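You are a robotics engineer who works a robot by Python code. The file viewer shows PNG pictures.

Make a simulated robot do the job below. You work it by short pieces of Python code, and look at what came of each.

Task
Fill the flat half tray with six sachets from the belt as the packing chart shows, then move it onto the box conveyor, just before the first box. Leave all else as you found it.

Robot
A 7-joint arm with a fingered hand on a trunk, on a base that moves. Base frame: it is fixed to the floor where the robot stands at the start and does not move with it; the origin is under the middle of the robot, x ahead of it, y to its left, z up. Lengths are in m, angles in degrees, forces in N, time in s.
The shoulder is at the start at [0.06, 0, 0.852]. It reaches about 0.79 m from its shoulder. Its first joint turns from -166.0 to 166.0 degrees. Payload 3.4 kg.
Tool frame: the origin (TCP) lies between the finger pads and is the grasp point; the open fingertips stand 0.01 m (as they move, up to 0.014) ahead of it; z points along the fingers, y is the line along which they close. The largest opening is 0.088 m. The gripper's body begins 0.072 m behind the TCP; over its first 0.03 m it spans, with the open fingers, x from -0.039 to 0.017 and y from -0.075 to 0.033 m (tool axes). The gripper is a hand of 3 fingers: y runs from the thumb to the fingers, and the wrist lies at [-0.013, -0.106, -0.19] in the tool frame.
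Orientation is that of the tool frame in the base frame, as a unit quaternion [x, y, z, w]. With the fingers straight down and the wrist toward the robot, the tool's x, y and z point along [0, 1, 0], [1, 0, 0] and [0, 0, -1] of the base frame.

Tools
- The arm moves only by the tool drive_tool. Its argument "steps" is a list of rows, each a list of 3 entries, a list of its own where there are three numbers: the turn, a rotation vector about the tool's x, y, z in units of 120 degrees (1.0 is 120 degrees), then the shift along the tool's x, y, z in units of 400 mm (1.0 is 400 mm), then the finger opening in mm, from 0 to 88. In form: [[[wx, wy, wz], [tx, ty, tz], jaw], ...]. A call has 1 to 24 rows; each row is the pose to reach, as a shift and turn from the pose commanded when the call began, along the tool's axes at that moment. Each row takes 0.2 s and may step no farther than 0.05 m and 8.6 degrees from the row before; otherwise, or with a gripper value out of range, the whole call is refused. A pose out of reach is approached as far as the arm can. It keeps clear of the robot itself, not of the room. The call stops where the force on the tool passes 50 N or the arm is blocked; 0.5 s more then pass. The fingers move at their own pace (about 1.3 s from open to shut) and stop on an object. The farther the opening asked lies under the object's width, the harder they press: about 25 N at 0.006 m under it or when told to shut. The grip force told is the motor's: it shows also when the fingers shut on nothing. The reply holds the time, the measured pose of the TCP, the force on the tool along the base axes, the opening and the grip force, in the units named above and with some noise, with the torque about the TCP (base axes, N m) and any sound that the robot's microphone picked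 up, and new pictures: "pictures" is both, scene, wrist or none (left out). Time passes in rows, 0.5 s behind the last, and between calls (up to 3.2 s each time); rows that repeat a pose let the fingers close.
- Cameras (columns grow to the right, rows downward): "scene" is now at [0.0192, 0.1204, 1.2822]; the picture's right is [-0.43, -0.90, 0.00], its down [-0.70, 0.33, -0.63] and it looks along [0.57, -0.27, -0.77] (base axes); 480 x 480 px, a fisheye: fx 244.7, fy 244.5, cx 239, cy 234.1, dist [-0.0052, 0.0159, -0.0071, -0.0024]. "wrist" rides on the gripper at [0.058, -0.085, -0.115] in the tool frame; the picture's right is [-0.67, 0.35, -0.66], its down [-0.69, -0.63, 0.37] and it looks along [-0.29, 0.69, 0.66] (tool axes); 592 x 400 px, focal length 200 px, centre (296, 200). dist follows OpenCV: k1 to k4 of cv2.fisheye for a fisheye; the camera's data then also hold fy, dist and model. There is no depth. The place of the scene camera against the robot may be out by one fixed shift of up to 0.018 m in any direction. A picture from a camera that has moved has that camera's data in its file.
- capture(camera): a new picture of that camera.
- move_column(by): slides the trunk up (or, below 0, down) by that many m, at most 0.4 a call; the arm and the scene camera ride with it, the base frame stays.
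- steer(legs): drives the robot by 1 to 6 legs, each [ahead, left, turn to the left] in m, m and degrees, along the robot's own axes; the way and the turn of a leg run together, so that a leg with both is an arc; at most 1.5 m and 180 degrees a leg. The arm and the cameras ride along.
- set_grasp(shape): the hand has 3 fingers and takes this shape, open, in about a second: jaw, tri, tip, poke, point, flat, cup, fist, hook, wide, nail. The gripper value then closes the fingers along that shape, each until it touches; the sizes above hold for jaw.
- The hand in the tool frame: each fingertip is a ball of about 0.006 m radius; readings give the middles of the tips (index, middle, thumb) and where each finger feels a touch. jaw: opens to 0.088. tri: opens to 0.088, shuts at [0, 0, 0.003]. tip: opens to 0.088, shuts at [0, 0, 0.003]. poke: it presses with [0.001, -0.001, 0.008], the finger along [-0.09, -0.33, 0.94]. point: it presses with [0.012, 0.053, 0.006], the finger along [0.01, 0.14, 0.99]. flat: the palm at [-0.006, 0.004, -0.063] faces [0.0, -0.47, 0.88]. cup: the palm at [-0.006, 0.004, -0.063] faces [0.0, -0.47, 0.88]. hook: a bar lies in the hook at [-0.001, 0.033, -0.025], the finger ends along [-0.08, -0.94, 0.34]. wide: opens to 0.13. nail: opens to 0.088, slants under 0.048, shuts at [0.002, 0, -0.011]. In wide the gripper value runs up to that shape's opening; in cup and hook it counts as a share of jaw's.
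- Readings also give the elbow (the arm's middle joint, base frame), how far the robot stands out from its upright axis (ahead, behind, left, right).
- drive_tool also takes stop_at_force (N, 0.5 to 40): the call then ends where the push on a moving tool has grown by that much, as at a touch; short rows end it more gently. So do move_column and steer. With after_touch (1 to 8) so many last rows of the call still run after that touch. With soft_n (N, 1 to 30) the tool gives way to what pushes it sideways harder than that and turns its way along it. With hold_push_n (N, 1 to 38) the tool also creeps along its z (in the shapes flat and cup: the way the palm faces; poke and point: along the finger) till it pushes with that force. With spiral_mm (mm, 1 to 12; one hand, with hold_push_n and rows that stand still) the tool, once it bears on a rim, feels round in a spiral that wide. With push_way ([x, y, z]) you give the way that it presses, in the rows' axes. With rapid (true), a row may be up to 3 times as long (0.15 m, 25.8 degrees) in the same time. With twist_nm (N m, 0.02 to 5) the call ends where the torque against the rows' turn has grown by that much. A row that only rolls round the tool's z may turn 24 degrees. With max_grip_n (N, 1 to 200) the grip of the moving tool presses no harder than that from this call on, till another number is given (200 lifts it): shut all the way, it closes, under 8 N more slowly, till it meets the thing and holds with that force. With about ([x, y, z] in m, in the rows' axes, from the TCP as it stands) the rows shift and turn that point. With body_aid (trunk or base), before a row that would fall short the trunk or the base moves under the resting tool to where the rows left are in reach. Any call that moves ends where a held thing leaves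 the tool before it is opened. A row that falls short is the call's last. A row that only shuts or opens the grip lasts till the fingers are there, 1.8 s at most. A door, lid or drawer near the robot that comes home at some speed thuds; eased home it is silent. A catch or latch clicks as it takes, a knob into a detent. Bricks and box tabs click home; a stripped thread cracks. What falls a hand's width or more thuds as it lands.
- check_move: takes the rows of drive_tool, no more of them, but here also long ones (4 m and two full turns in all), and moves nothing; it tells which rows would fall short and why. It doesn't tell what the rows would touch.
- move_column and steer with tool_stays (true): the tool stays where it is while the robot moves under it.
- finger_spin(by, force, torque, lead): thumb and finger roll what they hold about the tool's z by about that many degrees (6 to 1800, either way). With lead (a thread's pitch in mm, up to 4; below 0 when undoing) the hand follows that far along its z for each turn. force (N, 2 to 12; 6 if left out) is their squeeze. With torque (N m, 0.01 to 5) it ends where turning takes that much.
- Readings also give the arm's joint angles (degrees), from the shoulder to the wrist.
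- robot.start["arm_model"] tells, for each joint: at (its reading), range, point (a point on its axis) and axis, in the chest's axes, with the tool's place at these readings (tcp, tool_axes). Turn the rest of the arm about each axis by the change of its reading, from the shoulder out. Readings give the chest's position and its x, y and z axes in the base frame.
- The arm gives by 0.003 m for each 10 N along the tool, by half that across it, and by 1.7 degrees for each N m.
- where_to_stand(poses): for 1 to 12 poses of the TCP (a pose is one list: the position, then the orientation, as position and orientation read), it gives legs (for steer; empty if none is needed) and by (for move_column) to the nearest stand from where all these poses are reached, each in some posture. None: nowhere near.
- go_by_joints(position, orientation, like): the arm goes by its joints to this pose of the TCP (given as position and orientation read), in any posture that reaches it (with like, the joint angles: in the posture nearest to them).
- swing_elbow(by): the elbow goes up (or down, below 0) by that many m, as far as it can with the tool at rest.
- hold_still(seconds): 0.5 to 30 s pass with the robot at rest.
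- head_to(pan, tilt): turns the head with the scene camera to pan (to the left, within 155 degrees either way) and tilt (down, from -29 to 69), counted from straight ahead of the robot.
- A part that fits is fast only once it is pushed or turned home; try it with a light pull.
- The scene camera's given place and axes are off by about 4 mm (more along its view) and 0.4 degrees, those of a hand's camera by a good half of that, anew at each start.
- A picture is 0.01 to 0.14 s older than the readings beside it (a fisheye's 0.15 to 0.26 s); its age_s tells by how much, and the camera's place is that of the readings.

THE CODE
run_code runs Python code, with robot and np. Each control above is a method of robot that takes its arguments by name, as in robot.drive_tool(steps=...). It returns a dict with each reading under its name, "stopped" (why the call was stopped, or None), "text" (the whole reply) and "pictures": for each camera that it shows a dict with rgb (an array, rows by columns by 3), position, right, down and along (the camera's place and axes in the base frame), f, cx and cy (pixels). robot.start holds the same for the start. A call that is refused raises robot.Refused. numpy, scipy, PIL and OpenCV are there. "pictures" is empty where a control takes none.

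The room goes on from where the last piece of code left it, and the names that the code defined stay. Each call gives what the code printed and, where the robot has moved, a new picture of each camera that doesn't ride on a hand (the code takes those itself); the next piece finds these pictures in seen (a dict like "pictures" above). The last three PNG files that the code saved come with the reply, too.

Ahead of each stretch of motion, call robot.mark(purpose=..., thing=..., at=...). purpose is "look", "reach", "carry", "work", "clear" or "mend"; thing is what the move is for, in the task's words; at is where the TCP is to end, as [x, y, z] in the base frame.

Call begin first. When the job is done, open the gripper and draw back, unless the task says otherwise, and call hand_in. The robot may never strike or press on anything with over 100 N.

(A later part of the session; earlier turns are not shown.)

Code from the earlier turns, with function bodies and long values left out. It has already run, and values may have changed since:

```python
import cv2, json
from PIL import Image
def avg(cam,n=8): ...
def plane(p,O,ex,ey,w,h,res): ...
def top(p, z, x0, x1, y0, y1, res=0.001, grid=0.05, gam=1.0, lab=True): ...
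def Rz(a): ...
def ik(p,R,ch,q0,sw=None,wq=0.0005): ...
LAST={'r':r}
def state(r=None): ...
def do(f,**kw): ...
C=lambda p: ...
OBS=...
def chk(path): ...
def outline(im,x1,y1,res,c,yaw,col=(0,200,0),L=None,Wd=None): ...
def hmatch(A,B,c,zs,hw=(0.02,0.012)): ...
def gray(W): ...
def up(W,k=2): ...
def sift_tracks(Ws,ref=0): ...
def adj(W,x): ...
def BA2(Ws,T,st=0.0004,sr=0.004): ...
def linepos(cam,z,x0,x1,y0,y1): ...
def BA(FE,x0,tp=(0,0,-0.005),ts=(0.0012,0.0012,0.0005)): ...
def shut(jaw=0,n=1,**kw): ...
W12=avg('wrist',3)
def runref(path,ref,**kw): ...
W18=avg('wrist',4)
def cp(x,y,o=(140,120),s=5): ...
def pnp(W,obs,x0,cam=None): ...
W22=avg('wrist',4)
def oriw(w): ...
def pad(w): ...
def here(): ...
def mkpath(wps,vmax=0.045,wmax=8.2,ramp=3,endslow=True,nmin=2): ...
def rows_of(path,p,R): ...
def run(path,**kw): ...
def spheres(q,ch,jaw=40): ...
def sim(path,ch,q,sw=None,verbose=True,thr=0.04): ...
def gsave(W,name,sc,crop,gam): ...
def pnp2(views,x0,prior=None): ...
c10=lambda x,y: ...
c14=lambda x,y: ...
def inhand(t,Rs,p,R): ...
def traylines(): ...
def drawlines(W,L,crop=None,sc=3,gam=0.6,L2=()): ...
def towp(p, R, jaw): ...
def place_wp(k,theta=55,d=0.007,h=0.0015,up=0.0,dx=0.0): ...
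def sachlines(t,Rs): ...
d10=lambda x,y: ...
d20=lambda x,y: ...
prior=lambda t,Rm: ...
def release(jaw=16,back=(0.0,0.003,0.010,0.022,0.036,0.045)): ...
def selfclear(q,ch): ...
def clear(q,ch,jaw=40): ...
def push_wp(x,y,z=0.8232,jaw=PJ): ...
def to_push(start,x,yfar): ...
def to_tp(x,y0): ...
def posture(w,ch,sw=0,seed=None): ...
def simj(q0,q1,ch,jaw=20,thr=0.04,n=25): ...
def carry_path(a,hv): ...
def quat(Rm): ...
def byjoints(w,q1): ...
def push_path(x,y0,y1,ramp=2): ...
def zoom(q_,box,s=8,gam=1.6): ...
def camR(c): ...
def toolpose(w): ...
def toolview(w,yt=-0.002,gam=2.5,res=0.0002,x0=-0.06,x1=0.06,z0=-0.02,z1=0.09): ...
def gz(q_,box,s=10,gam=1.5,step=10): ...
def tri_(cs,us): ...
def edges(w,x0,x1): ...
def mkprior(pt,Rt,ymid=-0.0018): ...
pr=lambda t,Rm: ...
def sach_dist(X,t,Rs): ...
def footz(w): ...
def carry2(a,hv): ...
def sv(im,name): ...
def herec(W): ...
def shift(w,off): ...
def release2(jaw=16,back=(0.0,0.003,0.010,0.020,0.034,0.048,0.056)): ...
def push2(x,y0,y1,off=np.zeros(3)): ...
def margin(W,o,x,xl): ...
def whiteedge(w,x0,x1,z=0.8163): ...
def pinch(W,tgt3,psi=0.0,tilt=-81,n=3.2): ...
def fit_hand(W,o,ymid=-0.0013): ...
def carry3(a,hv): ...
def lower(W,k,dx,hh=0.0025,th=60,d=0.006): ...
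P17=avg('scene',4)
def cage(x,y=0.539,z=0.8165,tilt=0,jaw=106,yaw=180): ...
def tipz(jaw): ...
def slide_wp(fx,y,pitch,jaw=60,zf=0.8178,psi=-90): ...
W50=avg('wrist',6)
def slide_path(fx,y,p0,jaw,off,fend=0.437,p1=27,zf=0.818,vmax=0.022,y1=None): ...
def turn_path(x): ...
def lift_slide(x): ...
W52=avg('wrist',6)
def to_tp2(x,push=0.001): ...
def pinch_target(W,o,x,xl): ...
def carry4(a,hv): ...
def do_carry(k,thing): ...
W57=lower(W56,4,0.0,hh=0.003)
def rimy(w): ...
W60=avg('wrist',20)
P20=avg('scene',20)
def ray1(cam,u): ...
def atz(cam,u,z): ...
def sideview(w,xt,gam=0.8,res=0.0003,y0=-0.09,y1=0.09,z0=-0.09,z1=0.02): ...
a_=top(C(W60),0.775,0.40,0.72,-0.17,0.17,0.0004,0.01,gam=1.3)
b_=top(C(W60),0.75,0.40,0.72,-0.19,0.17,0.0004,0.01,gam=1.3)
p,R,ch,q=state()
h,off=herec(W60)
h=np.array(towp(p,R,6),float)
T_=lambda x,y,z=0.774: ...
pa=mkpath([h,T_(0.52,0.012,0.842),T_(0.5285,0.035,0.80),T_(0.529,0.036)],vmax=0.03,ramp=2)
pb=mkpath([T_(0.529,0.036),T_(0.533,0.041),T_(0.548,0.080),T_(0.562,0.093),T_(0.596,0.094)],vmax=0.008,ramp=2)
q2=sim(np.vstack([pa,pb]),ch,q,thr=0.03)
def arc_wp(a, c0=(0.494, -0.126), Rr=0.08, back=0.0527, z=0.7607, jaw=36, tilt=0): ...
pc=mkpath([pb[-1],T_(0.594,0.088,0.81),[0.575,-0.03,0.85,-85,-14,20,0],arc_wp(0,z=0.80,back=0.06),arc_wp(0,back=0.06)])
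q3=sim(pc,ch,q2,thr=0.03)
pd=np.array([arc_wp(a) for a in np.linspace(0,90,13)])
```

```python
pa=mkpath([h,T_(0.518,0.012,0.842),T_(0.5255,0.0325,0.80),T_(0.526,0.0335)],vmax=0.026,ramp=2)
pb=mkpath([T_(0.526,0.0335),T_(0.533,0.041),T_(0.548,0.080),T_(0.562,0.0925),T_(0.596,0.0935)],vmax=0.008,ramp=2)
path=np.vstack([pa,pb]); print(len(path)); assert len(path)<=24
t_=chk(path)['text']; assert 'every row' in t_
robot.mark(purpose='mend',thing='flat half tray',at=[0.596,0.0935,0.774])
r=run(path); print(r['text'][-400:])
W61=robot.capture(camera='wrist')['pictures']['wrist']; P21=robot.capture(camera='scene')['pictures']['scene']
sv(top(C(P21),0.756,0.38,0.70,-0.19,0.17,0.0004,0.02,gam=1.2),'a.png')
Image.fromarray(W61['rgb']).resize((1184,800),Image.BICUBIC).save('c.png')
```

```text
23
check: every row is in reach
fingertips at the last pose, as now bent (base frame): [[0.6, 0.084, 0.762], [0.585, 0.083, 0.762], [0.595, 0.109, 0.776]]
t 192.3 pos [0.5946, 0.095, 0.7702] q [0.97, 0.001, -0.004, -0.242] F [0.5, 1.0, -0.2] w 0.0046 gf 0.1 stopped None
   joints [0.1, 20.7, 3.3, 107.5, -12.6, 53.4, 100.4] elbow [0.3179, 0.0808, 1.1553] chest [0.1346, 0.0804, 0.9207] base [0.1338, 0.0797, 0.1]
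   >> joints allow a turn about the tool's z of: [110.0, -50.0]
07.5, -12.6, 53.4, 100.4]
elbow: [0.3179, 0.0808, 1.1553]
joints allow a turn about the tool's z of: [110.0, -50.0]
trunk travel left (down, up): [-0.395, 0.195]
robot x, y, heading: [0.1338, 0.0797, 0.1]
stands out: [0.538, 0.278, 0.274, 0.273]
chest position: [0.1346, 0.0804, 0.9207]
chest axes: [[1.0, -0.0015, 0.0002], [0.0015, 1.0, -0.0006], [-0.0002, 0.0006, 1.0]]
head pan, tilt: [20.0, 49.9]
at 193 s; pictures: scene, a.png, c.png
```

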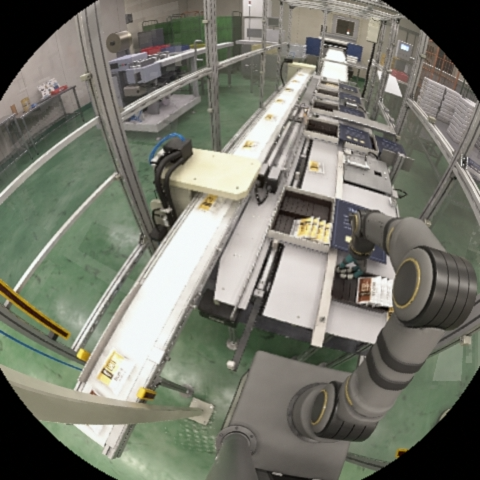

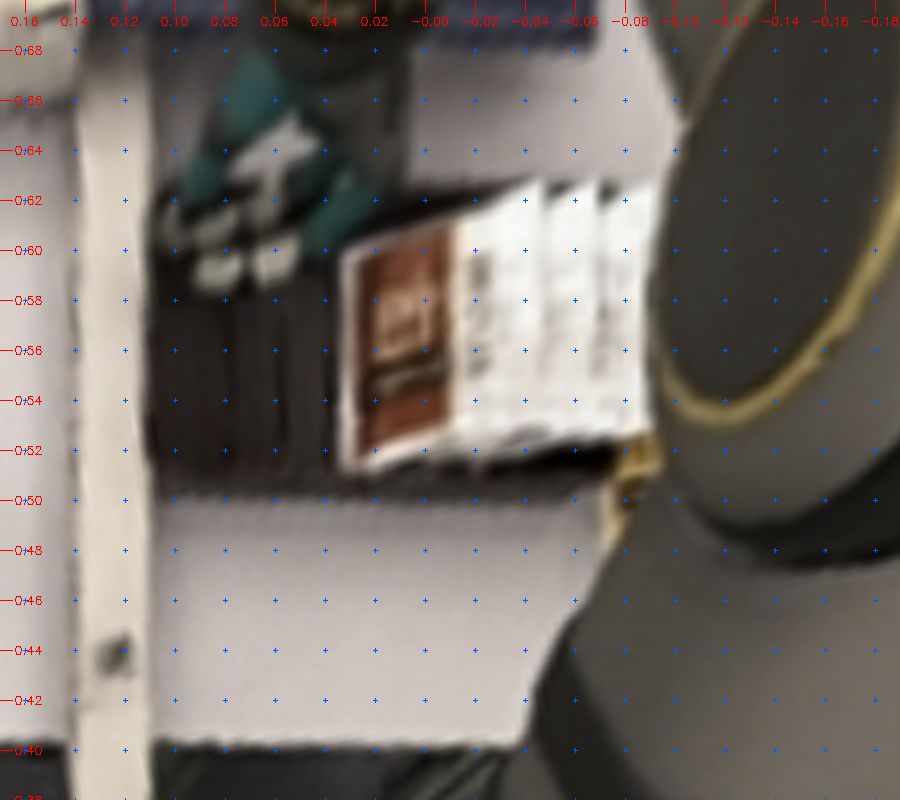

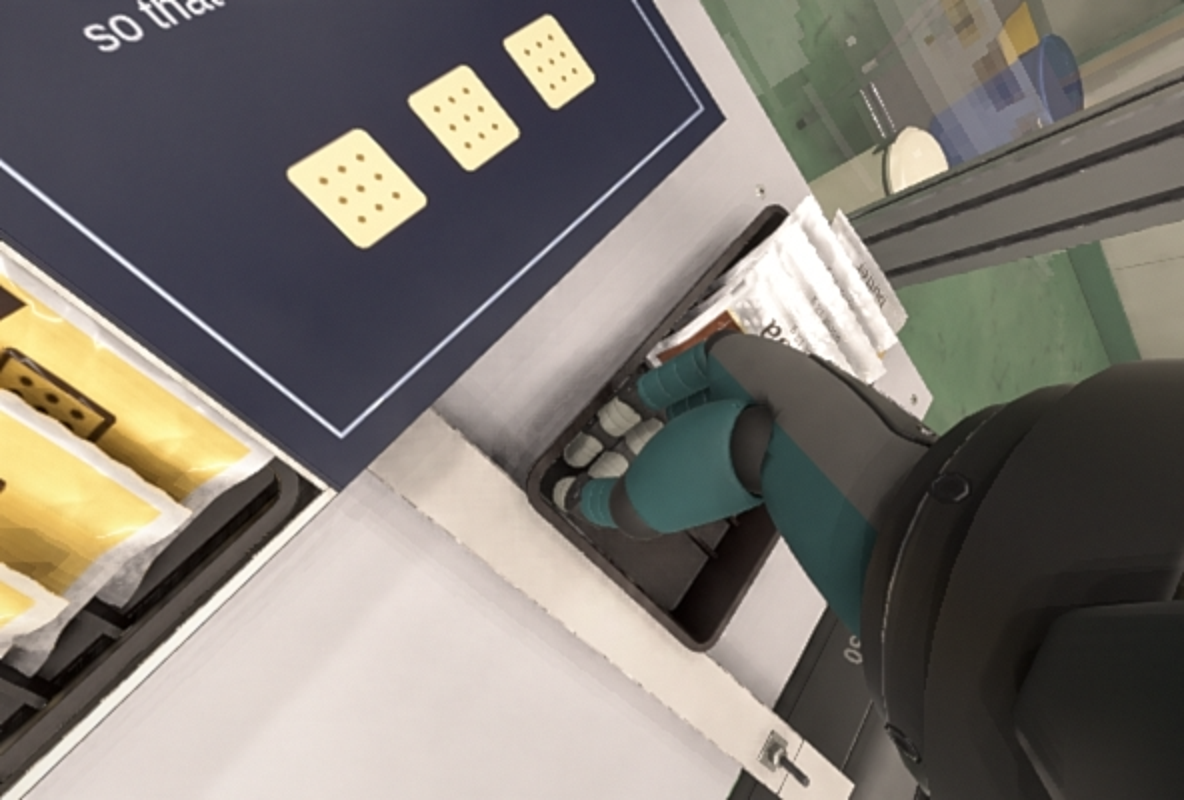

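```python
OBS['tray']=([0.495,-0.075,0.7],[0.612,0.03,0.80])
p,R,ch,q=state(); h=np.array(here(),float)
path=mkpath([h,h+[-0.004,-0.004,0.012,0,0,0,0],[0.588,0.075,0.83,-90,-26,8,0],[0.572,-0.04,0.865,-84,-12,26,0],[0.574,-0.10,0.845,-79.6,0,36,0]],ramp=2); print(len(path)); sim(path,ch,q,thr=0.03)
t_=chk(path)['text']; assert 'every row' in t_
robot.mark(purpose='mend',thing='butter sachet',at=[0.574,-0.11,0.761])
r=run(path)
W62=avg('wrist',6); P22=avg('scene',6)
sv(np.hstack([top(C(W62),0.756,0.39,0.66,-0.19,0.03,0.00035,0.01,gam=1.4),top(C(P22),0.756,0.39,0.66,-0.19,0.03,0.00035,0.01,gam=1.4)]),'a.png')
Image.fromarray(W62['rgb']).resize((1184,800),Image.BICUBIC).save('c.png')
```

```text
7
 rows 7 bad 0 qend [  7.   9.  -6. 113. -44.  51.  94.] qmin [  0.   6.  -6. 106. -44.  51.  88.] qmax [  7.  21.   3. 113. -12.  63. 100.] maxstep [ 2.  4.  2.  2. 10.  7.  4.] elbow [0.27 0.07 1.17]
  near: {'table': (0.024, 'tip'), 'rail': (0.016, 'thumb'), 'tray': (0.004, 'pip')}
check: every row is in reach
fingertips at the last pose, as now bent (base frame): [[0.581, -0.108, 0.843], [0.566, -0.111, 0.843], [0.573, -0.092, 0.843]]
t 195.4 pos [0.5753, -0.1015, 0.8435] q [0.996, 0.09, -0.002, -0.002] F [0.7, -0.3, 0.8] w 0.0328 gf 0.0 stopped None
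   joints [6.2, 9.9, -7.2, 112.7, -43.6, 50.3, 92.9] elbow [0.2733, 0.0646, 1.1746] chest [0.1345, 0.0802, 0.9207] base [0.1338, 0.0797, 0.1]
   >> joints allow a turn about the tool's z of: [120.0, -40.0]
at 195 s; pictures: scene, a.png, c.png
```

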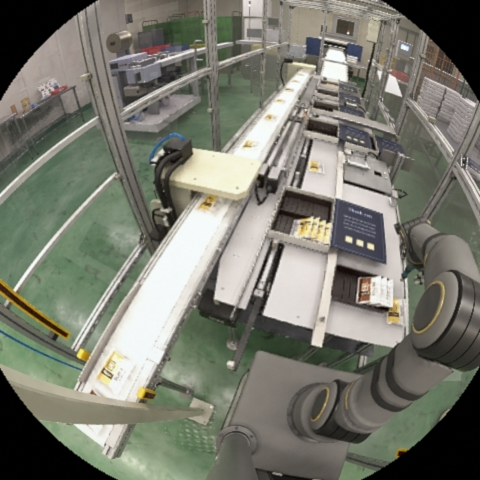

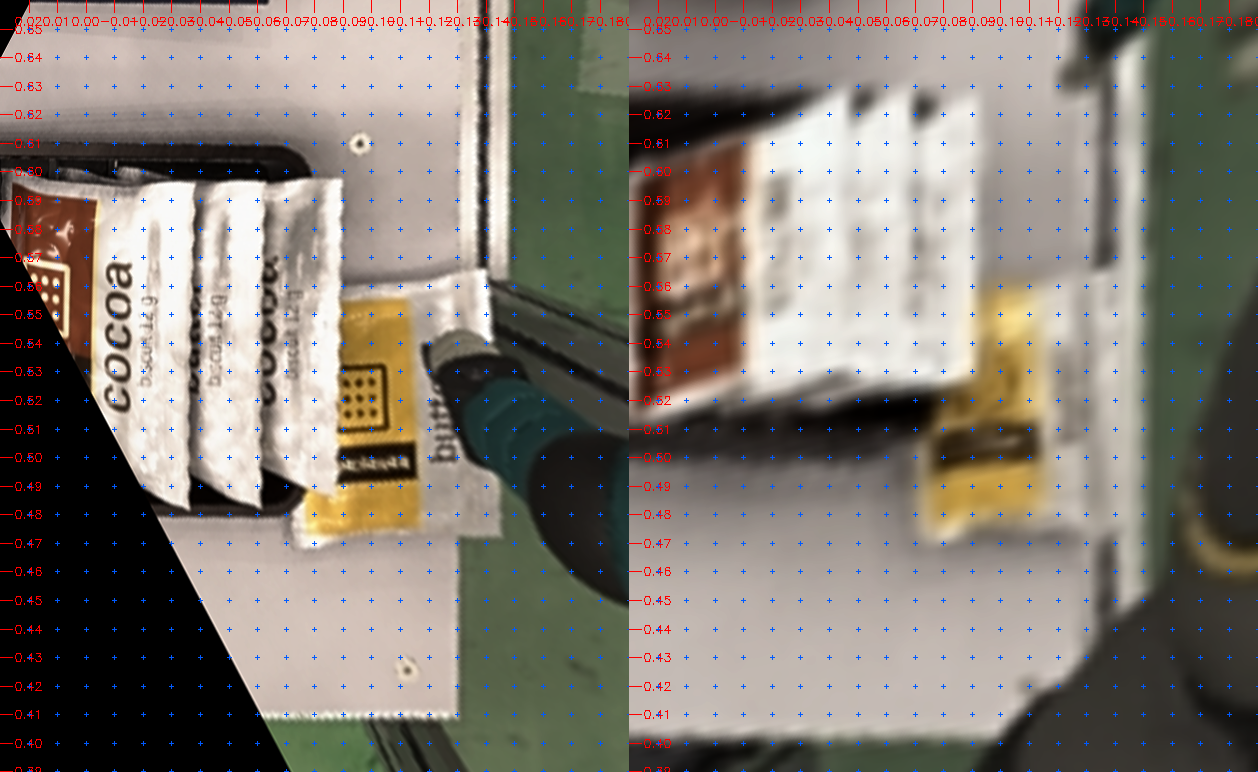

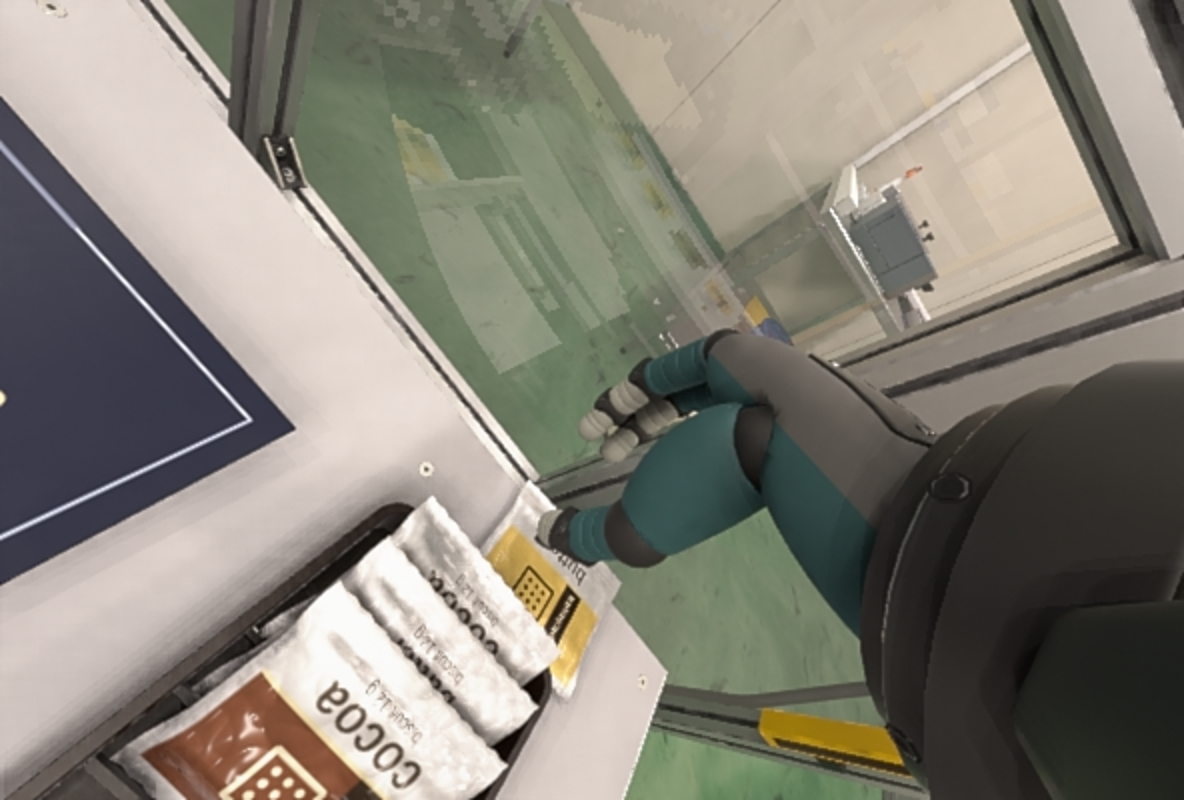

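```python
OBS['table']=([0.404,-0.134,0.742],[2,0.46,0.7505])
def arc2(a,c0=(0.517,-0.107),yaw0=3.0,Rr=0.104,back=0.053,zf=0.7582,jaw=106,pitch=0,side=0.004):
    # a: clockwise turn so far; two fingers behind the +x end
    hd=yaw0-a; c0=np.array(c0); n0=Rz(yaw0)[:2,1]; cr=c0+n0*Rr; Rk=Rz(hd)[:2,:2]; c=cr-Rk[:,1]*Rr
    F=c+Rk[:,0]*back-Rk[:,1]*side
    w=[0,0,0,-90,-pitch,jaw,hd+90]; R_=oriw(w); w[:3]=np.r_[F,zf]-R_@[-0.002,jaw/2000+0.0062,tipz(jaw)]; return w,c
print(np.round(arc2(0)[0],3),np.round(arc2(93)[0],3),arc2(93)[1]); print(oriw(arc2(0)[0]).round(2))
def swing_front(a,xe,yc):
    return [a,np.array(a)+[0,-0.002,0.03,0,0,0,0],[xe-0.02,yc-0.005,0.822,-90,-35,60,-35],[xe-0.048,yc,0.79,-90,-70,36,-78],[xe-0.048,yc,0.759,-90,-81,34,-90],[xe-0.009,yc,0.7573,-90,-81,34,-90]]
for bx,by,cz in ((-0.17,0.08,0.921),(-0.17,0.08,1.0),(-0.14,0.08,1.04),(-0.17,0.08,0.84)):
  for sw in (-15,0,20):
    ch3=(bx,by,cz,0); w=arc2(0,zf=0.80)[0]
    try: q1=posture(w,ch3,sw,seed=[15,50,0,50,0,50,0.])
    except AssertionError: print(bx,cz,'no'); continue
    print('---',bx,cz,sw,q1.round())
    pd=np.array([arc2(a)[0] for a in np.linspace(0,93,16)]); q2=sim(pd,ch3,q1,verbose=False)
    pe=mkpath(swing_front(pd[-1],0.404,-0.003)); q3=sim(pe,ch3,q2,thr=0.02)
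    pf=mkpath([pe[-1],pe[-1]+[0,0,0.03,0,0,0,0],[0.42,-0.07,0.86,-90,-55,0,-45],[0.46,-0.11,0.86,-90,-34,0,0]]); sim(pf,ch3,q3,thr=0.03)
```

```text
[  0.511  -0.109   0.756 -90.      0.    106.     93.   ] [  0.406   0.003   0.756 -90.      0.    106.      0.   ] [ 0.4076 -0.0031]
[[-0.05  1.    0.  ]
 [ 1.    0.05  0.  ]
 [ 0.    0.   -1.  ]]
--- -0.17 0.921 -15 [ 16.  62. -17.  41.  39.  48. -41.]
 rows 19 bad 0 qend [-44.  50. -63. 121. 123.  42.  78.] qmin [-49.  40. -75.  65.  31.  42.  73.] qmax [-28.  73. -63. 130. 125.  84.  92.] maxstep [ 4.  5.  3.  7. 20.  6.  8.] elbow [0.06 0.2  1.08]
  near: {'table': (0.006, 'tip')}
 rows 16 bad 5 qend [ 14.  71. -58.  14.  52.  95.  65.] qmin [-47.  43. -74.  14.  52.  40.  65.] qmax [ 16.  72. -58. 122. 123. 102.  93.] maxstep [10.  5.  4. 21. 15.  9.  7.] elbow [ 0.13 -0.01  0.99]
  near: {'table': (0.003, 'tip')}
--- -0.17 0.921 0 [ 22.  61.  -0.  41.  21.  46. -35.]
 rows 19 bad 0 qend [-37.  42. -54. 121. 123.  35.  71.] qmin [-41.  28. -65.  65.  19.  33.  65.] qmax [-24.  66. -54. 130. 125.  81.  97.] maxstep [ 4.  7.  3.  7. 25.  8. 12.] elbow [0.06 0.17 1.1 ]
  near: {'table': (0.006, 'tip')}
 rows 16 bad 5 qend [ 15.  70. -49.  14.  44.  94.  65.] qmin [-39.  33. -65.  14.  44.  31.  65.] qmax [ 16.  71. -49. 122. 123. 101.  94.] maxstep [10.  7.  6. 21. 19. 10. 11.] elbow [ 0.13 -0.01  0.99]
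  near: {'table': (0.003, 'tip')}
--- -0.17 0.921 20 [ 30.  62.  22.  41.  -4.  45. -26.]
 rows 19 bad 0 qend [-21.  32. -36. 121. 126.  25.  57.] qmin [-29.  19. -44.  65.  -3.  21.  51.] qmax [-13.  56. -30. 130. 128.  77. 106.] maxstep [11.  7.  9.  7. 34.  8. 23.] elbow [0.05 0.12 1.13]
  near: {'table': (0.006, 'tip')}
 rows 16 bad 5 qend [ 16.  69. -36.  14.  31.  93.  66.] qmin [-23.  23. -49.  14.  31.  20.  57.] qmax [ 18.  69. -35. 122. 126. 100.  99.] maxstep [ 8.  9. 10. 21. 28. 11. 21.] elbow [ 0.13 -0.01  0.99]
  near: {'table': (0.003, 'tip')}
--- -0.17 1.0 -15 [ 15.  68. -16.  44.  44.  40. -47.]
 rows 19 bad 0 qend [-38.  63. -53. 117. 141.  46.  69.] qmin [-41.  53. -76.  69.  42.  46.  65.] qmax [-29.  85. -53. 127. 142.  77.  84.] maxstep [ 3.  5.  3.  7. 18.  5.  5.] elbow [0.1  0.21 1.1 ]
  near: {'table': (0.006, 'tip')}
 rows 16 bad 4 qend [ 14.  79. -65.  14.  61.  90.  64.] qmin [-40.  53. -68.  14.  61.  44.  64.] qmax [ 15.  80. -53. 120. 141.  95.  83.] maxstep [10.  5.  5. 20. 17.  7.  6.] elbow [ 0.13 -0.01  1.03]
  near: {'table': (0.003, 'tip')}
--- -0.17 1.0 0 [ 22.  67.  -0.  44.  25.  37. -41.]
 rows 19 bad 0 qend [-34.  59. -49. 117. 141.  42.  63.] qmin [-39.  46. -69.  69.  33.  42.  59.] qmax [-26.  80. -49. 127. 142.  74.  86.] maxstep [ 3.  6.  2.  7. 19.  5.  7.] elbow [0.1  0.19 1.12]
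  near: {'table': (0.006, 'tip')}
 rows 16 bad 4 qend [ 14.  79. -59.  14.  55.  89.  65.] qmin [-35.  48. -62.  14.  55.  40.  63.] qmax [ 15.  79. -49. 120. 141.  94.  84.] maxstep [ 9.  6.  4. 20. 20.  7.  9.] elbow [ 0.13 -0.01  1.03]
  near: {'table': (0.003, 'tip')}
--- -0.17 1.0 20 [ 30.  69.  21.  44.  -3.  36. -29.]
 rows 19 bad 0 qend [-24.  51. -38. 117. 142.  36.  52.] qmin [-34.  36. -56.  69.  17.  33.  47.] qmax [-17.  72. -38. 127. 144.  69.  93.] maxstep [ 5.  7.  3.  7. 23.  6. 13.] elbow [0.1  0.15 1.14]
  near: {'table': (0.006, 'tip')}
 rows 16 bad 4 qend [ 15.  77. -47.  14.  43.  88.  65.] qmin [-24.  38. -52.  14.  43.  32.  52.] qmax [ 16.  78. -38. 120. 142.  93.  85.] maxstep [ 8.  7.  4. 20. 25.  8. 15.] elbow [ 0.13 -0.01  1.03]
  near: {'table': (0.003, 'tip')}
--- -0.14 1.04 -15 [ 14.  64. -17.  60.  57.  32. -63.]
 rows 19 bad 0 qend [-38.  70. -50. 121. 151.  51.  63.] qmin [-47.  60. -77.  80.  51.  51.  59.] qmax [-34.  91. -50. 129. 153.  73.  76.] maxstep [ 3.  5.  5.  6. 17.  4.  4.] elbow [0.13 0.21 1.11]
  near: {'table': (0.006, 'tip')}
 rows 16 bad 0 qend [  5.  81. -74.  32.  69.  87.  54.] qmin [-40.  59. -74.  32.  69.  49.  54.] qmax [  5.  81. -50. 124. 151.  87.  74.] maxstep [ 4.  5.  6.  8. 17.  5.  5.] elbow [0.18 0.03 1.07]
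  near: {'table': (0.003, 'tip')}
--- -0.14 1.04 0 [ 23.  63.  -0.  60.  35.  28. -53.]
 rows 19 bad 0 qend [-36.  67. -48. 121. 151.  50.  60.] qmin [-46.  56. -74.  80.  46.  50.  56.] qmax [-33.  88. -48. 129. 152.  70.  77.] maxstep [ 3.  5.  5.  6. 17.  4.  4.] elbow [0.14 0.21 1.12]
  near: {'table': (0.006, 'tip')}
 rows 16 bad 0 qend [  5.  80. -70.  32.  66.  86.  55.] qmin [-38.  55. -70.  32.  66.  48.  55.] qmax [  5.  80. -48. 124. 151.  86.  74.] maxstep [ 4.  6.  5.  8. 18.  6.  5.] elbow [0.18 0.03 1.07]
  near: {'table': (0.003, 'tip')}
--- -0.14 1.04 20 [ 35.  65.  22.  60.  -1.  25. -33.]
 rows 19 bad 0 qend [-29.  61. -41. 121. 151.  46.  50.] qmin [-43.  46. -65.  80.  33.  44.  47.] qmax [-26.  81. -41. 129. 152.  64.  81.] maxstep [ 3.  6.  3.  6. 18.  4.  8.] elbow [0.14 0.18 1.14]
  near: {'table': (0.006, 'tip')}
 rows 16 bad 0 qend [  6.  77. -61.  32.  56.  84.  56.] qmin [-30.  47. -61.  32.  56.  42.  50.] qmax [  6.  77. -41. 124. 151.  84.  75.] maxstep [ 3.  6.  4.  8. 21.  6.  8.] elbow [0.17 0.02 1.08]
  near: {'table': (0.003, 'tip')}
--- -0.17 0.84 -15 [ 19.  66. -16.  18.  33.  64. -30.]
 rows 19 bad 0 qend [-48.  30. -67. 121.  97.  30.  91.] qmin [-56.  19. -80.  54.  18.  26.  75.] qmax [-22.  60. -64. 129.  97.  93. 107.] maxstep [ 6.  7.  6.  8. 23. 11. 16.] elbow [0.01 0.16 1.06]
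  near: {'table': (0.006, 'tip')}
 rows 16 bad 6 qend [ 15.  62. -45.  14.  40.  97.  66.] qmin [-55.  27. -79.  14.  40.  30.  66.] qmax [ 17.  63. -45. 121.  97. 107. 108.] maxstep [12.  7.  7. 22. 10. 13.  9.] elbow [ 0.12 -0.01  0.94]
  near: {'table': (0.003, 'tip')}
--- -0.17 0.84 0 [ 22.  65.  -0.  18.  17.  63. -28.]
 rows 19 bad 0 qend [-30.  19. -45. 121.  89.  19.  90.] qmin [-34.   8. -54.  54.   2.  15.  82.] qmax [-16.  52. -45. 129.  91.  91. 118.] maxstep [ 5.  7.  4.  8. 32. 11. 26.] elbow [-0.    0.11  1.08]
  near: {'table': (0.006, 'tip')}
 rows 16 bad 6 qend [ 16.  61. -31.  14.  26.  97.  67.] qmin [-39.  14. -60.  14.  26.  19.  67.] qmax [ 18.  62. -31. 121.  89. 105. 116.] maxstep [10.  9.  8. 22. 15. 14. 14.] elbow [ 0.12 -0.01  0.94]
  near: {'table': (0.003, 'tip')}
--- -0.17 0.84 20 [ 26.  66.  21.  18.  -4.  63. -25.]
 rows 19 bad 0 qend [ -3.  14. -16. 121.  82.  11.  92.] qmin [-19.   5. -27.  54. -20.  11.  88.] qmax [ -1.  44. -15. 129.  85.  89. 125.] maxstep [ 4.  5.  4.  8. 36. 11. 30.] elbow [-0.01  0.08  1.08]
  near: {'table': (0.006, 'tip')}
 rows 16 bad 6 qend [ 19.  60. -12.  14.   9.  96.  69.] qmin [-13.  10. -32.  14.   9.  11.  69.] qmax [ 20.  60. -12. 121.  82. 104. 124.] maxstep [ 6. 11.  7. 22. 18. 14. 18.] elbow [ 0.12 -0.01  0.94]
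  near: {'table': (0.003, 'tip')}
at 195 s; pictures: none, as the robot has not moved
```

```python
sv(np.hstack([top(C(w_),0.0,-0.7,0.5,-0.6,0.6,0.0025,0.1,gam=0.8) for w_ in (W50,W62)]),'a.png')
p,R,ch,q=state(); h,off=herec(W62); print(off)
e=shift(arc2(0,zf=0.822,back=0.058)[0],off); h2=h.copy(); h2[3]=-90; h2[6]=h[3]+90+h[6]
path=mkpath([h2,e],ramp=2); print(len(path)); q2=sim(path,ch,q,thr=0.04); print(chk(path)['text'])
qq=q2
for bx in np.linspace(ch[0],-0.15,12):
    qq,e_,ea,pts=ik(e[:3],oriw(e),(bx,ch[1],ch[2],0),qq,None,0.002); 
print(qq.round(),e_,pts[3],{k:round(float(v[0]),3) for k,v in clear(qq,(bx,ch[1],ch[2],0),106).items() if v[0]<0.06})
ch3=(-0.15,ch[1],ch[2],0)
pd=np.array([arc2(a)[0] for a in np.linspace(0,93,16)]); q2=sim(pd,ch3,qq,thr=0.04)
pe=mkpath(swing_front(pd[-1],0.404,-0.003)); q3=sim(pe,ch3,q2,thr=0.03)
```

```text
[ 0.0009  0.0003 -0.0017]
12
 rows 12 bad 0 qend [  4.   1. -40. 129.  53.  35. -87.] qmin [  0.  -4. -40. 113. -46.  15. -87.] qmax [ 11.  10.  -7. 132.  53.  50.  93.] maxstep [ 5.  3.  8.  4. 23.  7. 31.] elbow [0.23 0.06 1.18]
  near: {'tray': (0.02, 'thumb')}
check: every row is in reach
fingertips at the last pose, as now bent (base frame): [[0.54, -0.102, 0.817], [0.54, -0.117, 0.818], [0.492, -0.11, 0.817]]
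every row is in reach
fingertips at the last pose, as now bent (base frame): [[0.54, -0.102, 0.817], [0.54, -0.117, 0.818], [0.492, -0.11, 0.817]]
[  7.  58. -35.  49.  57.  52. -48.] 5.856964234935556e-06 [0.1424 0.0297 1.0335] {'table': 0.058, 'tray': 0.023}
 rows 16 bad 0 qend [-47.  79. -82.  79.  44.  67.  67.] qmin [-47.  51. -82.  49.  44.  27. -56.] qmax [  8.  79. -31.  93.  61.  67.  67.] maxstep [ 6.  4.  6.  8.  4.  8. 10.] elbow [0.11 0.24 0.97]
  near: {'table': (-0.004, 'thumb'), 'tray': (0.017, 'pip')}
 rows 19 bad 0 qend [-51.  58. -71. 126. 126.  50.  82.] qmin [-56.  50. -85.  74.  42.  50.  66.] qmax [-34.  79. -71. 135. 127.  86.  87.] maxstep [ 4.  4.  5.  7. 17.  5.  5.] elbow [0.08 0.24 1.05]
  near: {'table': (0.006, 'tip')}
at 195 s; pictures: scene, a.png
```

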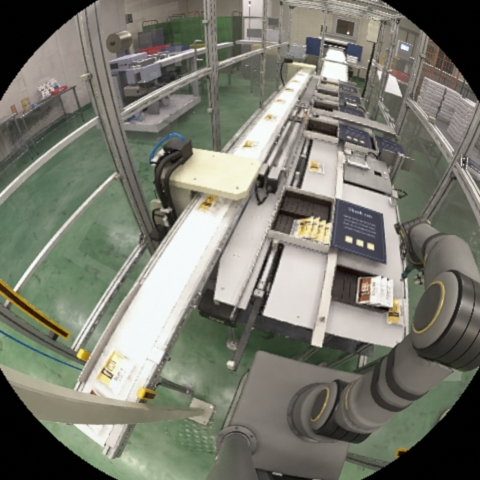

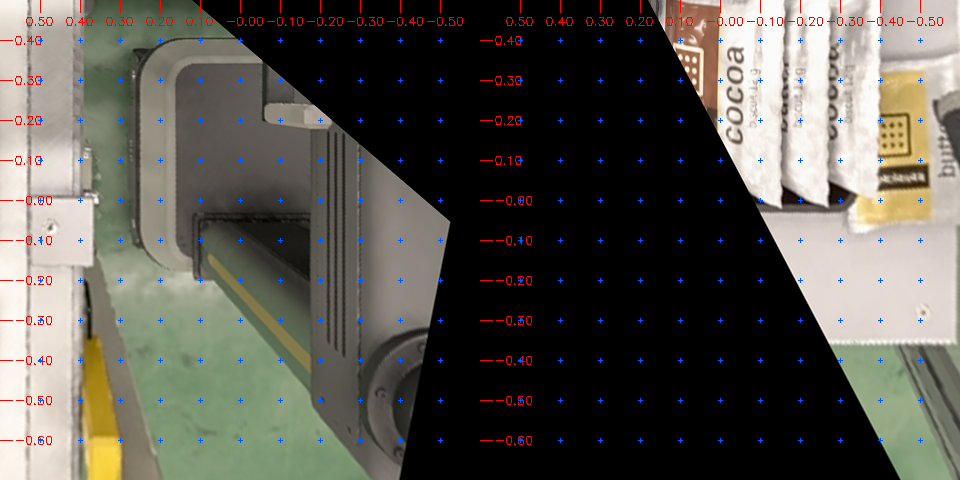

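```python
robot.mark(purpose='mend',thing='butter sachet',at=[0.516,-0.109,0.756])
r=do(robot.steer,legs=[[-0.285,0.0,0.0]])
p,R,ch,q=state(); print(ch)
w=arc2(0,zf=0.822,back=0.058)[0]
for sw in (5,15):
    q1=posture(w,ch,sw,seed=[15,50,0,50,0,50,0.]); simj(q,q1,ch,36,thr=0.05)
    q2=sim(np.array([arc2(a)[0] for a in np.linspace(0,93,16)]),ch,q1,thr=0.04)
    sim(mkpath(swing_front(pd[-1],0.404,-0.003)),ch,q2,thr=0.03)
```

```text
t 197.4 pos [0.2944, -0.1008, 0.8429] q [0.996, 0.091, -0.002, -0.003] F [-1.1, 0.4, 0.0] w 0.0328 gf 0.0 stopped None
   joints [6.2, 10.0, -7.2, 112.7, -43.6, 50.3, 93.1] elbow [-0.0073, 0.0677, 1.174] chest [-0.1455, 0.0804, 0.9228] base [-0.1444, 0.0792, -0.1]
(-0.1455, 0.0804, 0.9228, np.float64(-0.005729577932209639))
 joints [  6.  10.  -7. 113. -44.  50.  93.] -> [ 26.  53.   6.  52.  16.  43. -35.] near {'tray': (0.012, 'tip')}
  tcp [[0.3, -0.1, 0.84], [0.33, -0.09, 0.84], [0.37, -0.08, 0.83], [0.41, -0.08, 0.82], [0.44, -0.08, 0.82], [0.48, -0.09, 0.82], [0.52, -0.11, 0.82]]
 rows 16 bad 0 qend [-43.  63. -64.  81.  19.  59.  80.] qmin [-43.  41. -64.  52.  16.  18. -39.] qmax [27. 63.  8. 94. 19. 59. 80.] maxstep [ 8.  5.  8.  8.  1.  9. 10.] elbow [0.11 0.22 1.03]
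  near: {'table': (-0.004, 'tip'), 'tray': (0.017, 'pip')}
 rows 19 bad 0 qend [-39.  40. -56. 127. 126.  36.  65.] qmin [-44.  24. -66.  76.  18.  33.  60.] qmax [-29.  63. -56. 136. 128.  76.  95.] maxstep [ 4.  8.  3.  7. 25.  8. 13.] elbow [0.07 0.17 1.11]
  near: {'table': (0.006, 'tip')}
 joints [  6.  10.  -7. 113. -44.  50.  93.] -> [ 31.  54.  18.  52.   2.  42. -29.] near {'tray': (0.005, 'tip')}
  tcp [[0.3, -0.1, 0.84], [0.33, -0.09, 0.84], [0.37, -0.08, 0.83], [0.41, -0.07, 0.82], [0.45, -0.08, 0.82], [0.48, -0.09, 0.82], [0.52, -0.11, 0.82]]
 rows 16 bad 0 qend [-38.  57. -54.  81.   7.  58.  87.] qmin [-38.  40. -54.  52.   1.  17. -32.] qmax [33. 57. 19. 94.  7. 58. 87.] maxstep [ 9.  5.  9.  8.  1.  9. 10.] elbow [0.11 0.2  1.05]
  near: {'table': (-0.004, 'tip'), 'tray': (0.017, 'pip')}
 rows 19 bad 0 qend [-32.  34. -47. 127. 128.  31.  58.] qmin [-38.  18. -56.  76.   6.  26.  53.] qmax [-23.  57. -47. 136. 129.  74. 100.] maxstep [ 8.  8.  5.  7. 29.  8. 19.] elbow [0.07 0.14 1.13]
  near: {'table': (0.006, 'tip')}
at 197 s; pictures: scene
```

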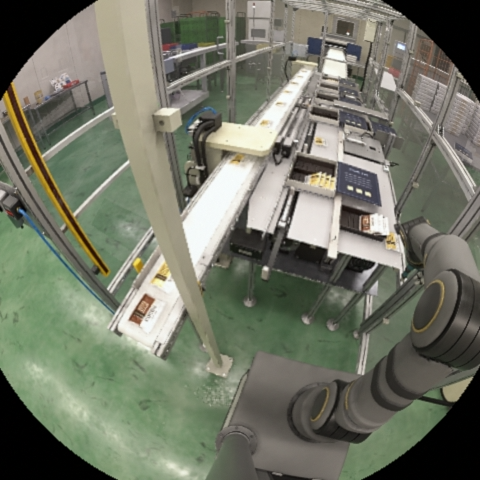

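```python
h=np.array(here(),float); h[6]=h[3]+90+h[6]; h[3]=-90
w=arc2(0,zf=0.812,back=0.058)[0]; m=(h+np.array(w))/2; m[1]=-0.115; m[2]=0.838
path=mkpath([h,m,w],ramp=2); print(len(path)); q1=sim(path,ch,q,thr=0.04)
q2=sim(np.array([arc2(a)[0] for a in np.linspace(0,93,16)]),ch,q1,thr=0.04)
sim(mkpath(swing_front(pd[-1],0.404,-0.003)),ch,q2,thr=0.03)
t_=chk(path)['text']; assert 'every row' in t_
```

```text
12
 rows 12 bad 0 qend [ 39.  58.  36.  53. -19.  42. -20.] qmin [  6.  10.  -7.  53. -44.  28. -20.] qmax [ 41.  58.  36. 113. -19.  50.  93.] maxstep [ 6.  8.  6. 10.  4.  5. 12.] elbow [ 0.11 -0.05  1.04]
  near: {'tray': (0.02, 'tip')}
 rows 16 bad 0 qend [-25.  47. -31.  81. -17.  59. 101.] qmin [-25.  37. -31.  53. -26.  18. -21.] qmax [ 41.  61.  36.  94. -17.  59. 101.] maxstep [ 8.  6.  8.  8.  2.  8. 11.] elbow [0.11 0.15 1.08]
  near: {'table': (-0.004, 'tip'), 'tray': (0.017, 'pip')}
 rows 19 bad 0 qend [-13.  27. -28. 127. 134.  23.  44.] qmin [-25.  13. -32.  76. -18.  18.  39.] qmax [ -0.  47. -20. 136. 135.  72. 109.] maxstep [13.  6. 11.  7. 37.  8. 28.] elbow [0.06 0.1  1.14]
  near: {'table': (0.006, 'tip')}
check: every row is in reach
fingertips at the last pose, as now bent (base frame): [[0.54, -0.103, 0.808], [0.541, -0.118, 0.808], [0.492, -0.111, 0.808]]
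at 197 s; pictures: scene
```

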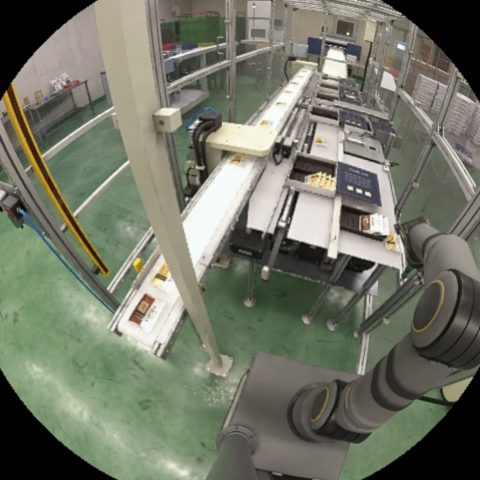

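```python
r=run(path); print(r['fingertips'])
W63=avg('wrist',6); P23=avg('scene',6)
im=top(C(W63),0.756,0.39,0.62,-0.19,0.03,0.00025,0.01,gam=1.4); sv(outline(im,0.62,0.03,0.00025,np.array([0.517,-0.107]),3),'a.png')
Image.fromarray(W63['rgb']).resize((1184,800),Image.BICUBIC).save('c.png'); print(toolpose(W63)[0],C(W63)['position'])
```

```text
t 200.4 pos [0.5169, -0.11, 0.8118] q [0.69, 0.723, 0.0, -0.001] F [-0.4, -0.4, 0.0] w 0.1018 gf 0.1 stopped None
   joints [37.7, 57.2, 33.0, 51.5, -15.0, 42.3, -21.3] elbow [0.1142, -0.0461, 1.0377] chest [-0.1454, 0.0802, 0.9228] base [-0.1441, 0.0792, -0.1]
   >> joints allow a turn about the tool's z of: [70.0, -20.0]
[[0.0052, 0.0573, -0.0014], [-0.0089, 0.0594, -0.0024], [0.0008, -0.0597, -0.0034]]
[ 0.5157 -0.1096  0.8114] [ 0.4248 -0.053   0.9291]
at 200 s; pictures: scene, a.png, c.png
```

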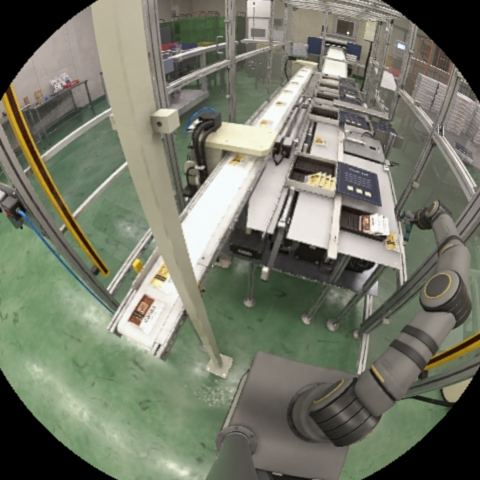

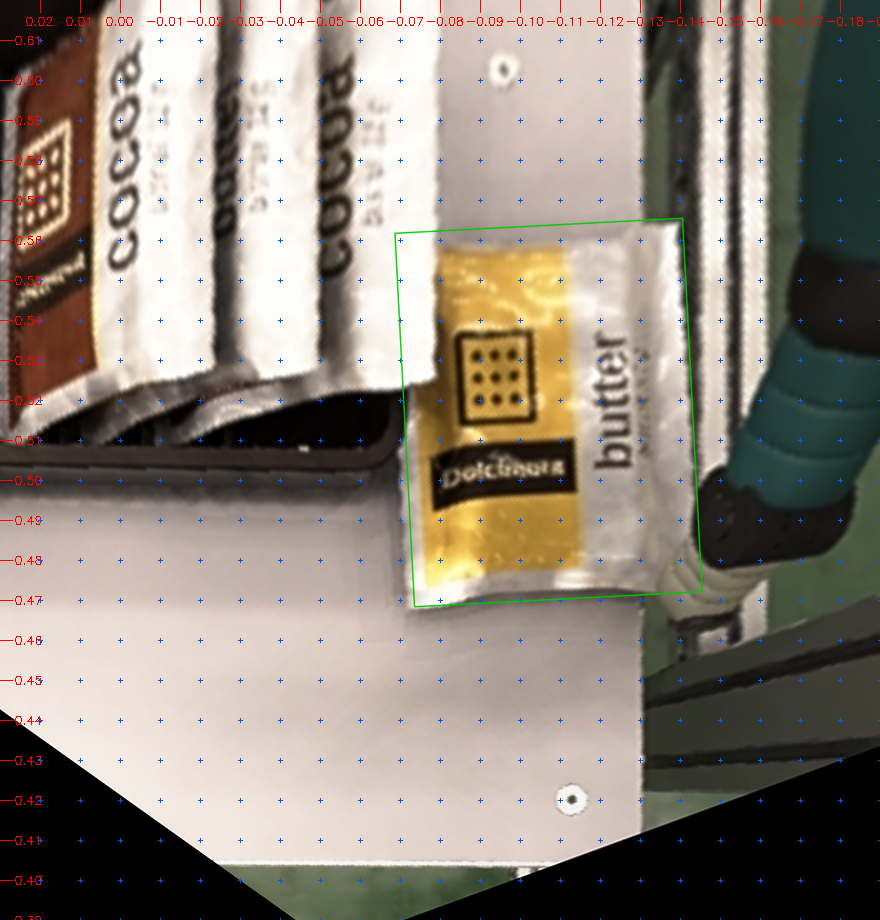

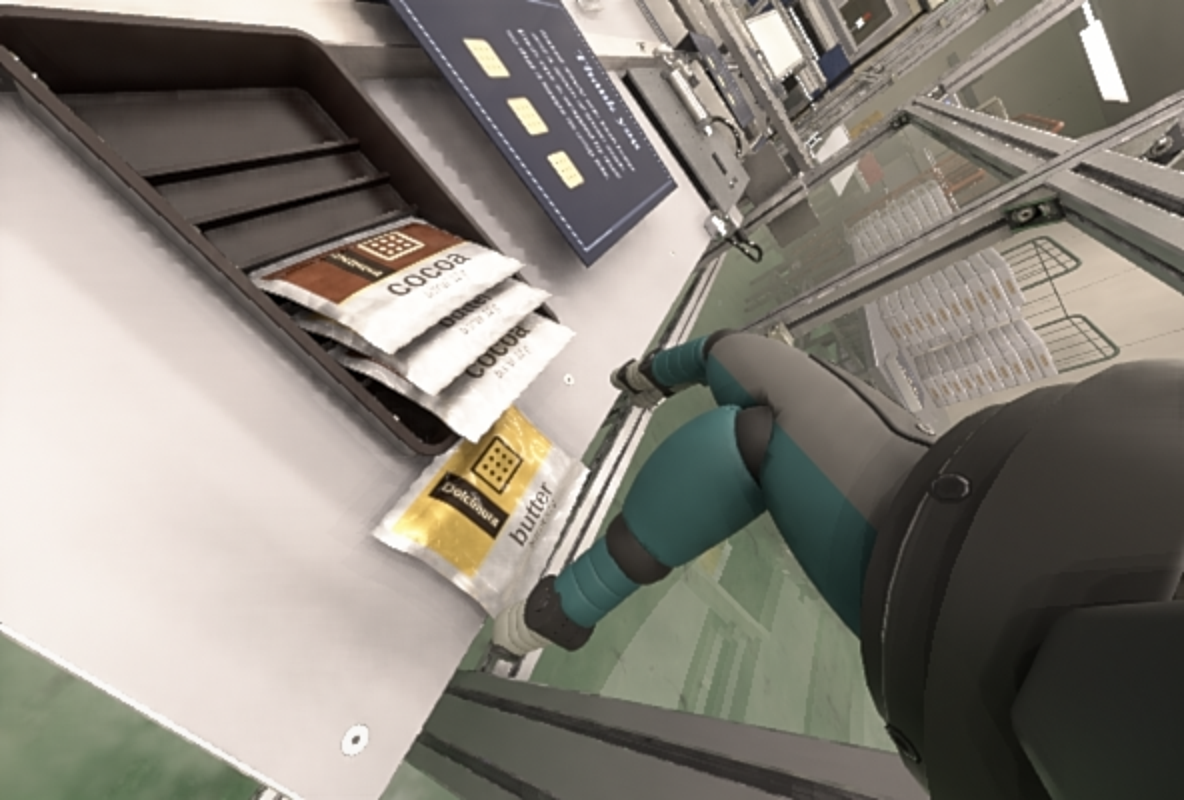

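```python
def arc3(a,c0=(0.5165,-0.106),yaw0=3.0,Rr=0.103,back=0.0525,zf=0.759,side=0.004,skew=-8.0):
    hd=yaw0-a; c0=np.array(c0); cr=c0+Rz(yaw0)[:2,1]*Rr; Rk=Rz(hd)[:2,:2]; c=cr-Rk[:,1]*Rr
    F=c+Rk[:,0]*back-Rk[:,1]*side
    w=[0,0,0,-90,0,106,hd+90+skew]; R_=oriw(w); w[:3]=np.r_[F,zf]-R_@[-0.002,0.0584,-0.002]; return w,c
h,off=herec(W63); A_=lambda *a,**k: shift(arc3(*a,**k)[0],off)
pa=mkpath([h,A_(0,back=0.058,zf=0.785),A_(0,back=0.058)],vmax=0.016,ramp=2)
angs=mkpath([[0,0,0,0,0,0],[0.058,0,0,0,0,0]],vmax=0.0052,ramp=2)[:,0]*1000
path=np.vstack([pa,A_(0,back=0.054),[A_(a) for a in angs]]); print(len(path),arc3(58)[1])
p,R,ch,q=state(); sim(path,ch,q,thr=0.03)
t_=chk(path)['text']; assert 'every row' in t_ and len(path)<=24
robot.mark(purpose='mend',thing='butter sachet',at=[float(v) for v in path[-1][:3]])
r=run(path); print(r['fingertips'])
W64=avg('wrist',6); P24=avg('scene',6)
sv(np.hstack([outline(top(C(w_),0.756,0.36,0.54,-0.14,0.04,0.0003,0.01,gam=1.4),0.54,0.04,0.0003,arc3(58)[1],3-58) for w_ in (W64,P24)]),'a.png')
Image.fromarray(W64['rgb']).resize((1184,800),Image.BICUBIC).save('c.png'); print(toolpose(W64)[0])
```

```text
19 [ 0.4267 -0.0622]
 rows 19 bad 0 qend [-15.  42. -28.  88. -23.  35.  76.] qmin [-15.  40. -28.  52. -23.  21. -21.] qmax [ 38.  57.  33.  89. -15.  42.  76.] maxstep [5. 3. 6. 5. 1. 4. 8.] elbow [0.11 0.12 1.1 ]
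  near: {'table': (-0.003, 'tip'), 'tray': (0.016, 'palm')}
check: every row is in reach
fingertips at the last pose, as now bent (base frame): [[0.46, -0.103, 0.757], [0.448, -0.111, 0.758], [0.402, -0.001, 0.76]]
t 204.6 pos [0.4292, -0.0545, 0.7564] q [0.972, 0.236, 0.0, 0.002] F [-0.1, 0.5, 0.7] w 0.1021 gf 0.0 stopped None
   joints [-13.9, 41.5, -26.9, 88.4, -24.0, 35.3, 76.3] elbow [0.1078, 0.1127, 1.0974] chest [-0.1454, 0.0806, 0.9227] base [-0.1441, 0.0792, -0.1]
   >> joints allow a turn about the tool's z of: [60.0, -140.0]
[[0.0054, 0.0579, -0.0023], [-0.0089, 0.0594, -0.0024], [0.0013, -0.0596, -0.0041]]
[ 0.4312 -0.0557  0.757 ]
at 205 s; pictures: scene, a.png, c.png
```

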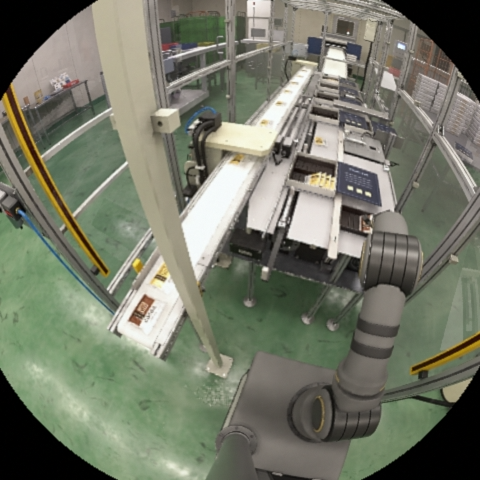

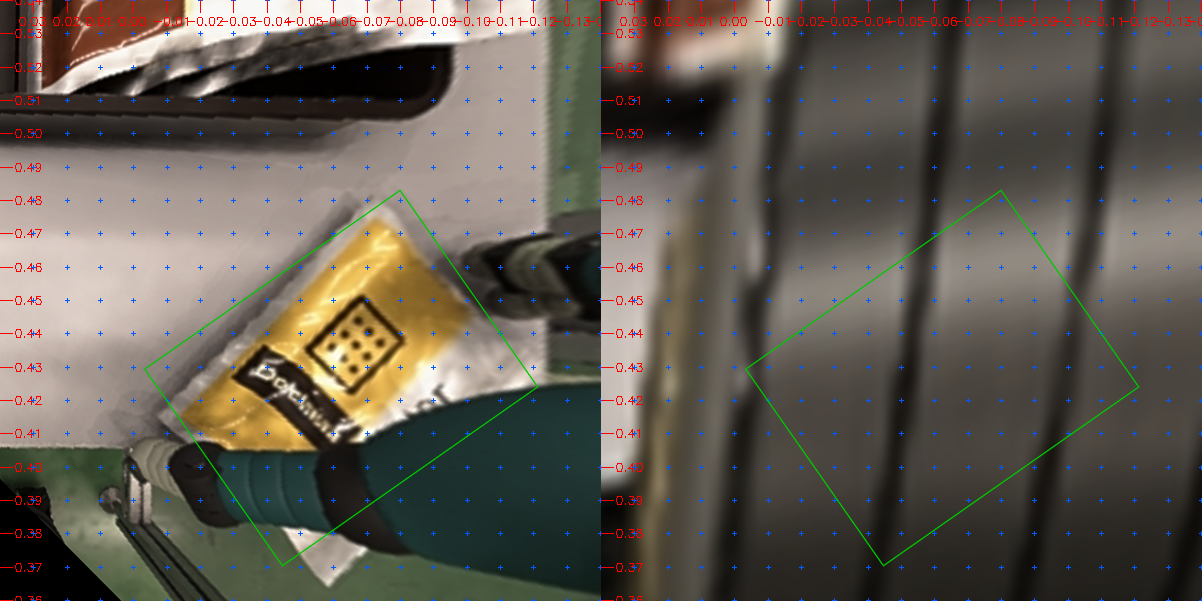

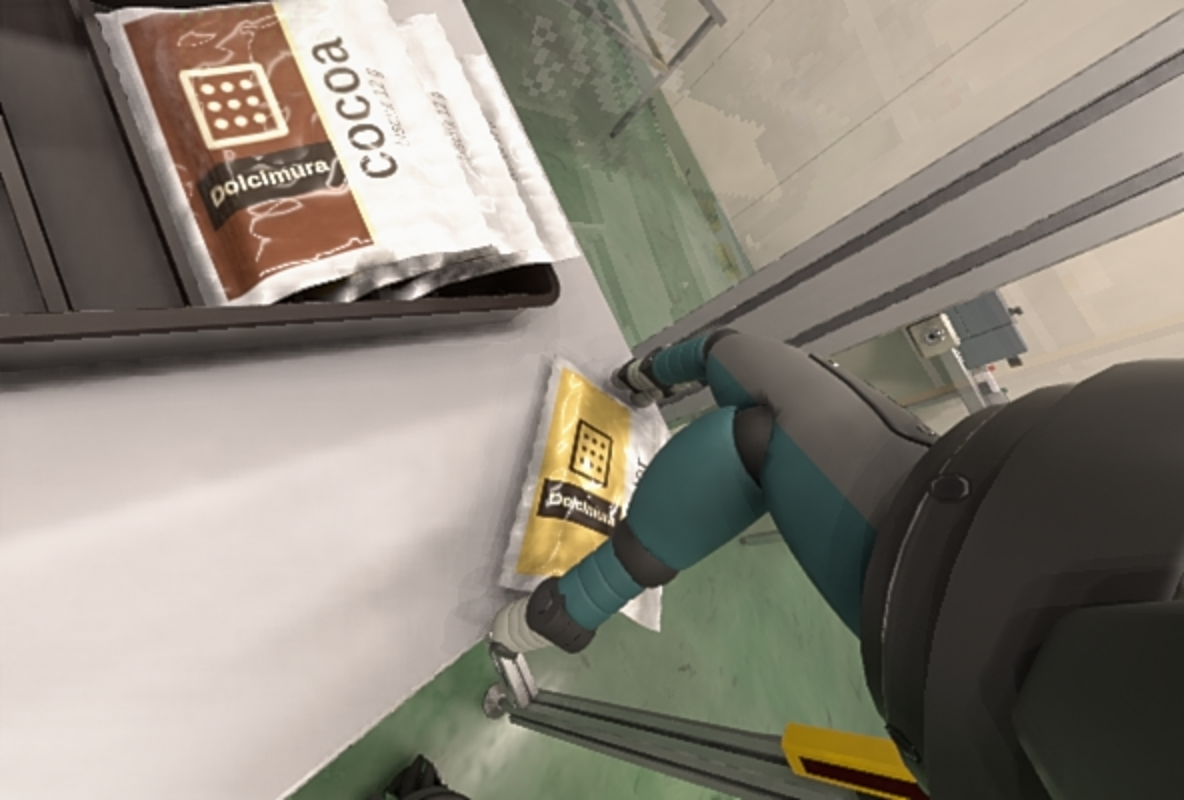

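```python
sv(gz(W64,(235,165,350,325),7,1.2),'a.png')
pt,Rt=toolpose(W64); print(np.round([pt+Rt@np.array(t_) for t_ in LAST['r']['fingertips']],4))
sv(top(C(W64),0.756,0.35,0.50,-0.14,0.02,0.00016,0.01,gam=1.2),'b.png')
```

```text
[[ 0.4627 -0.1046  0.7593]
 [ 0.4507 -0.1125  0.7594]
 [ 0.4049 -0.0022  0.761 ]]
at 205 s; pictures: a.png, b.png
```

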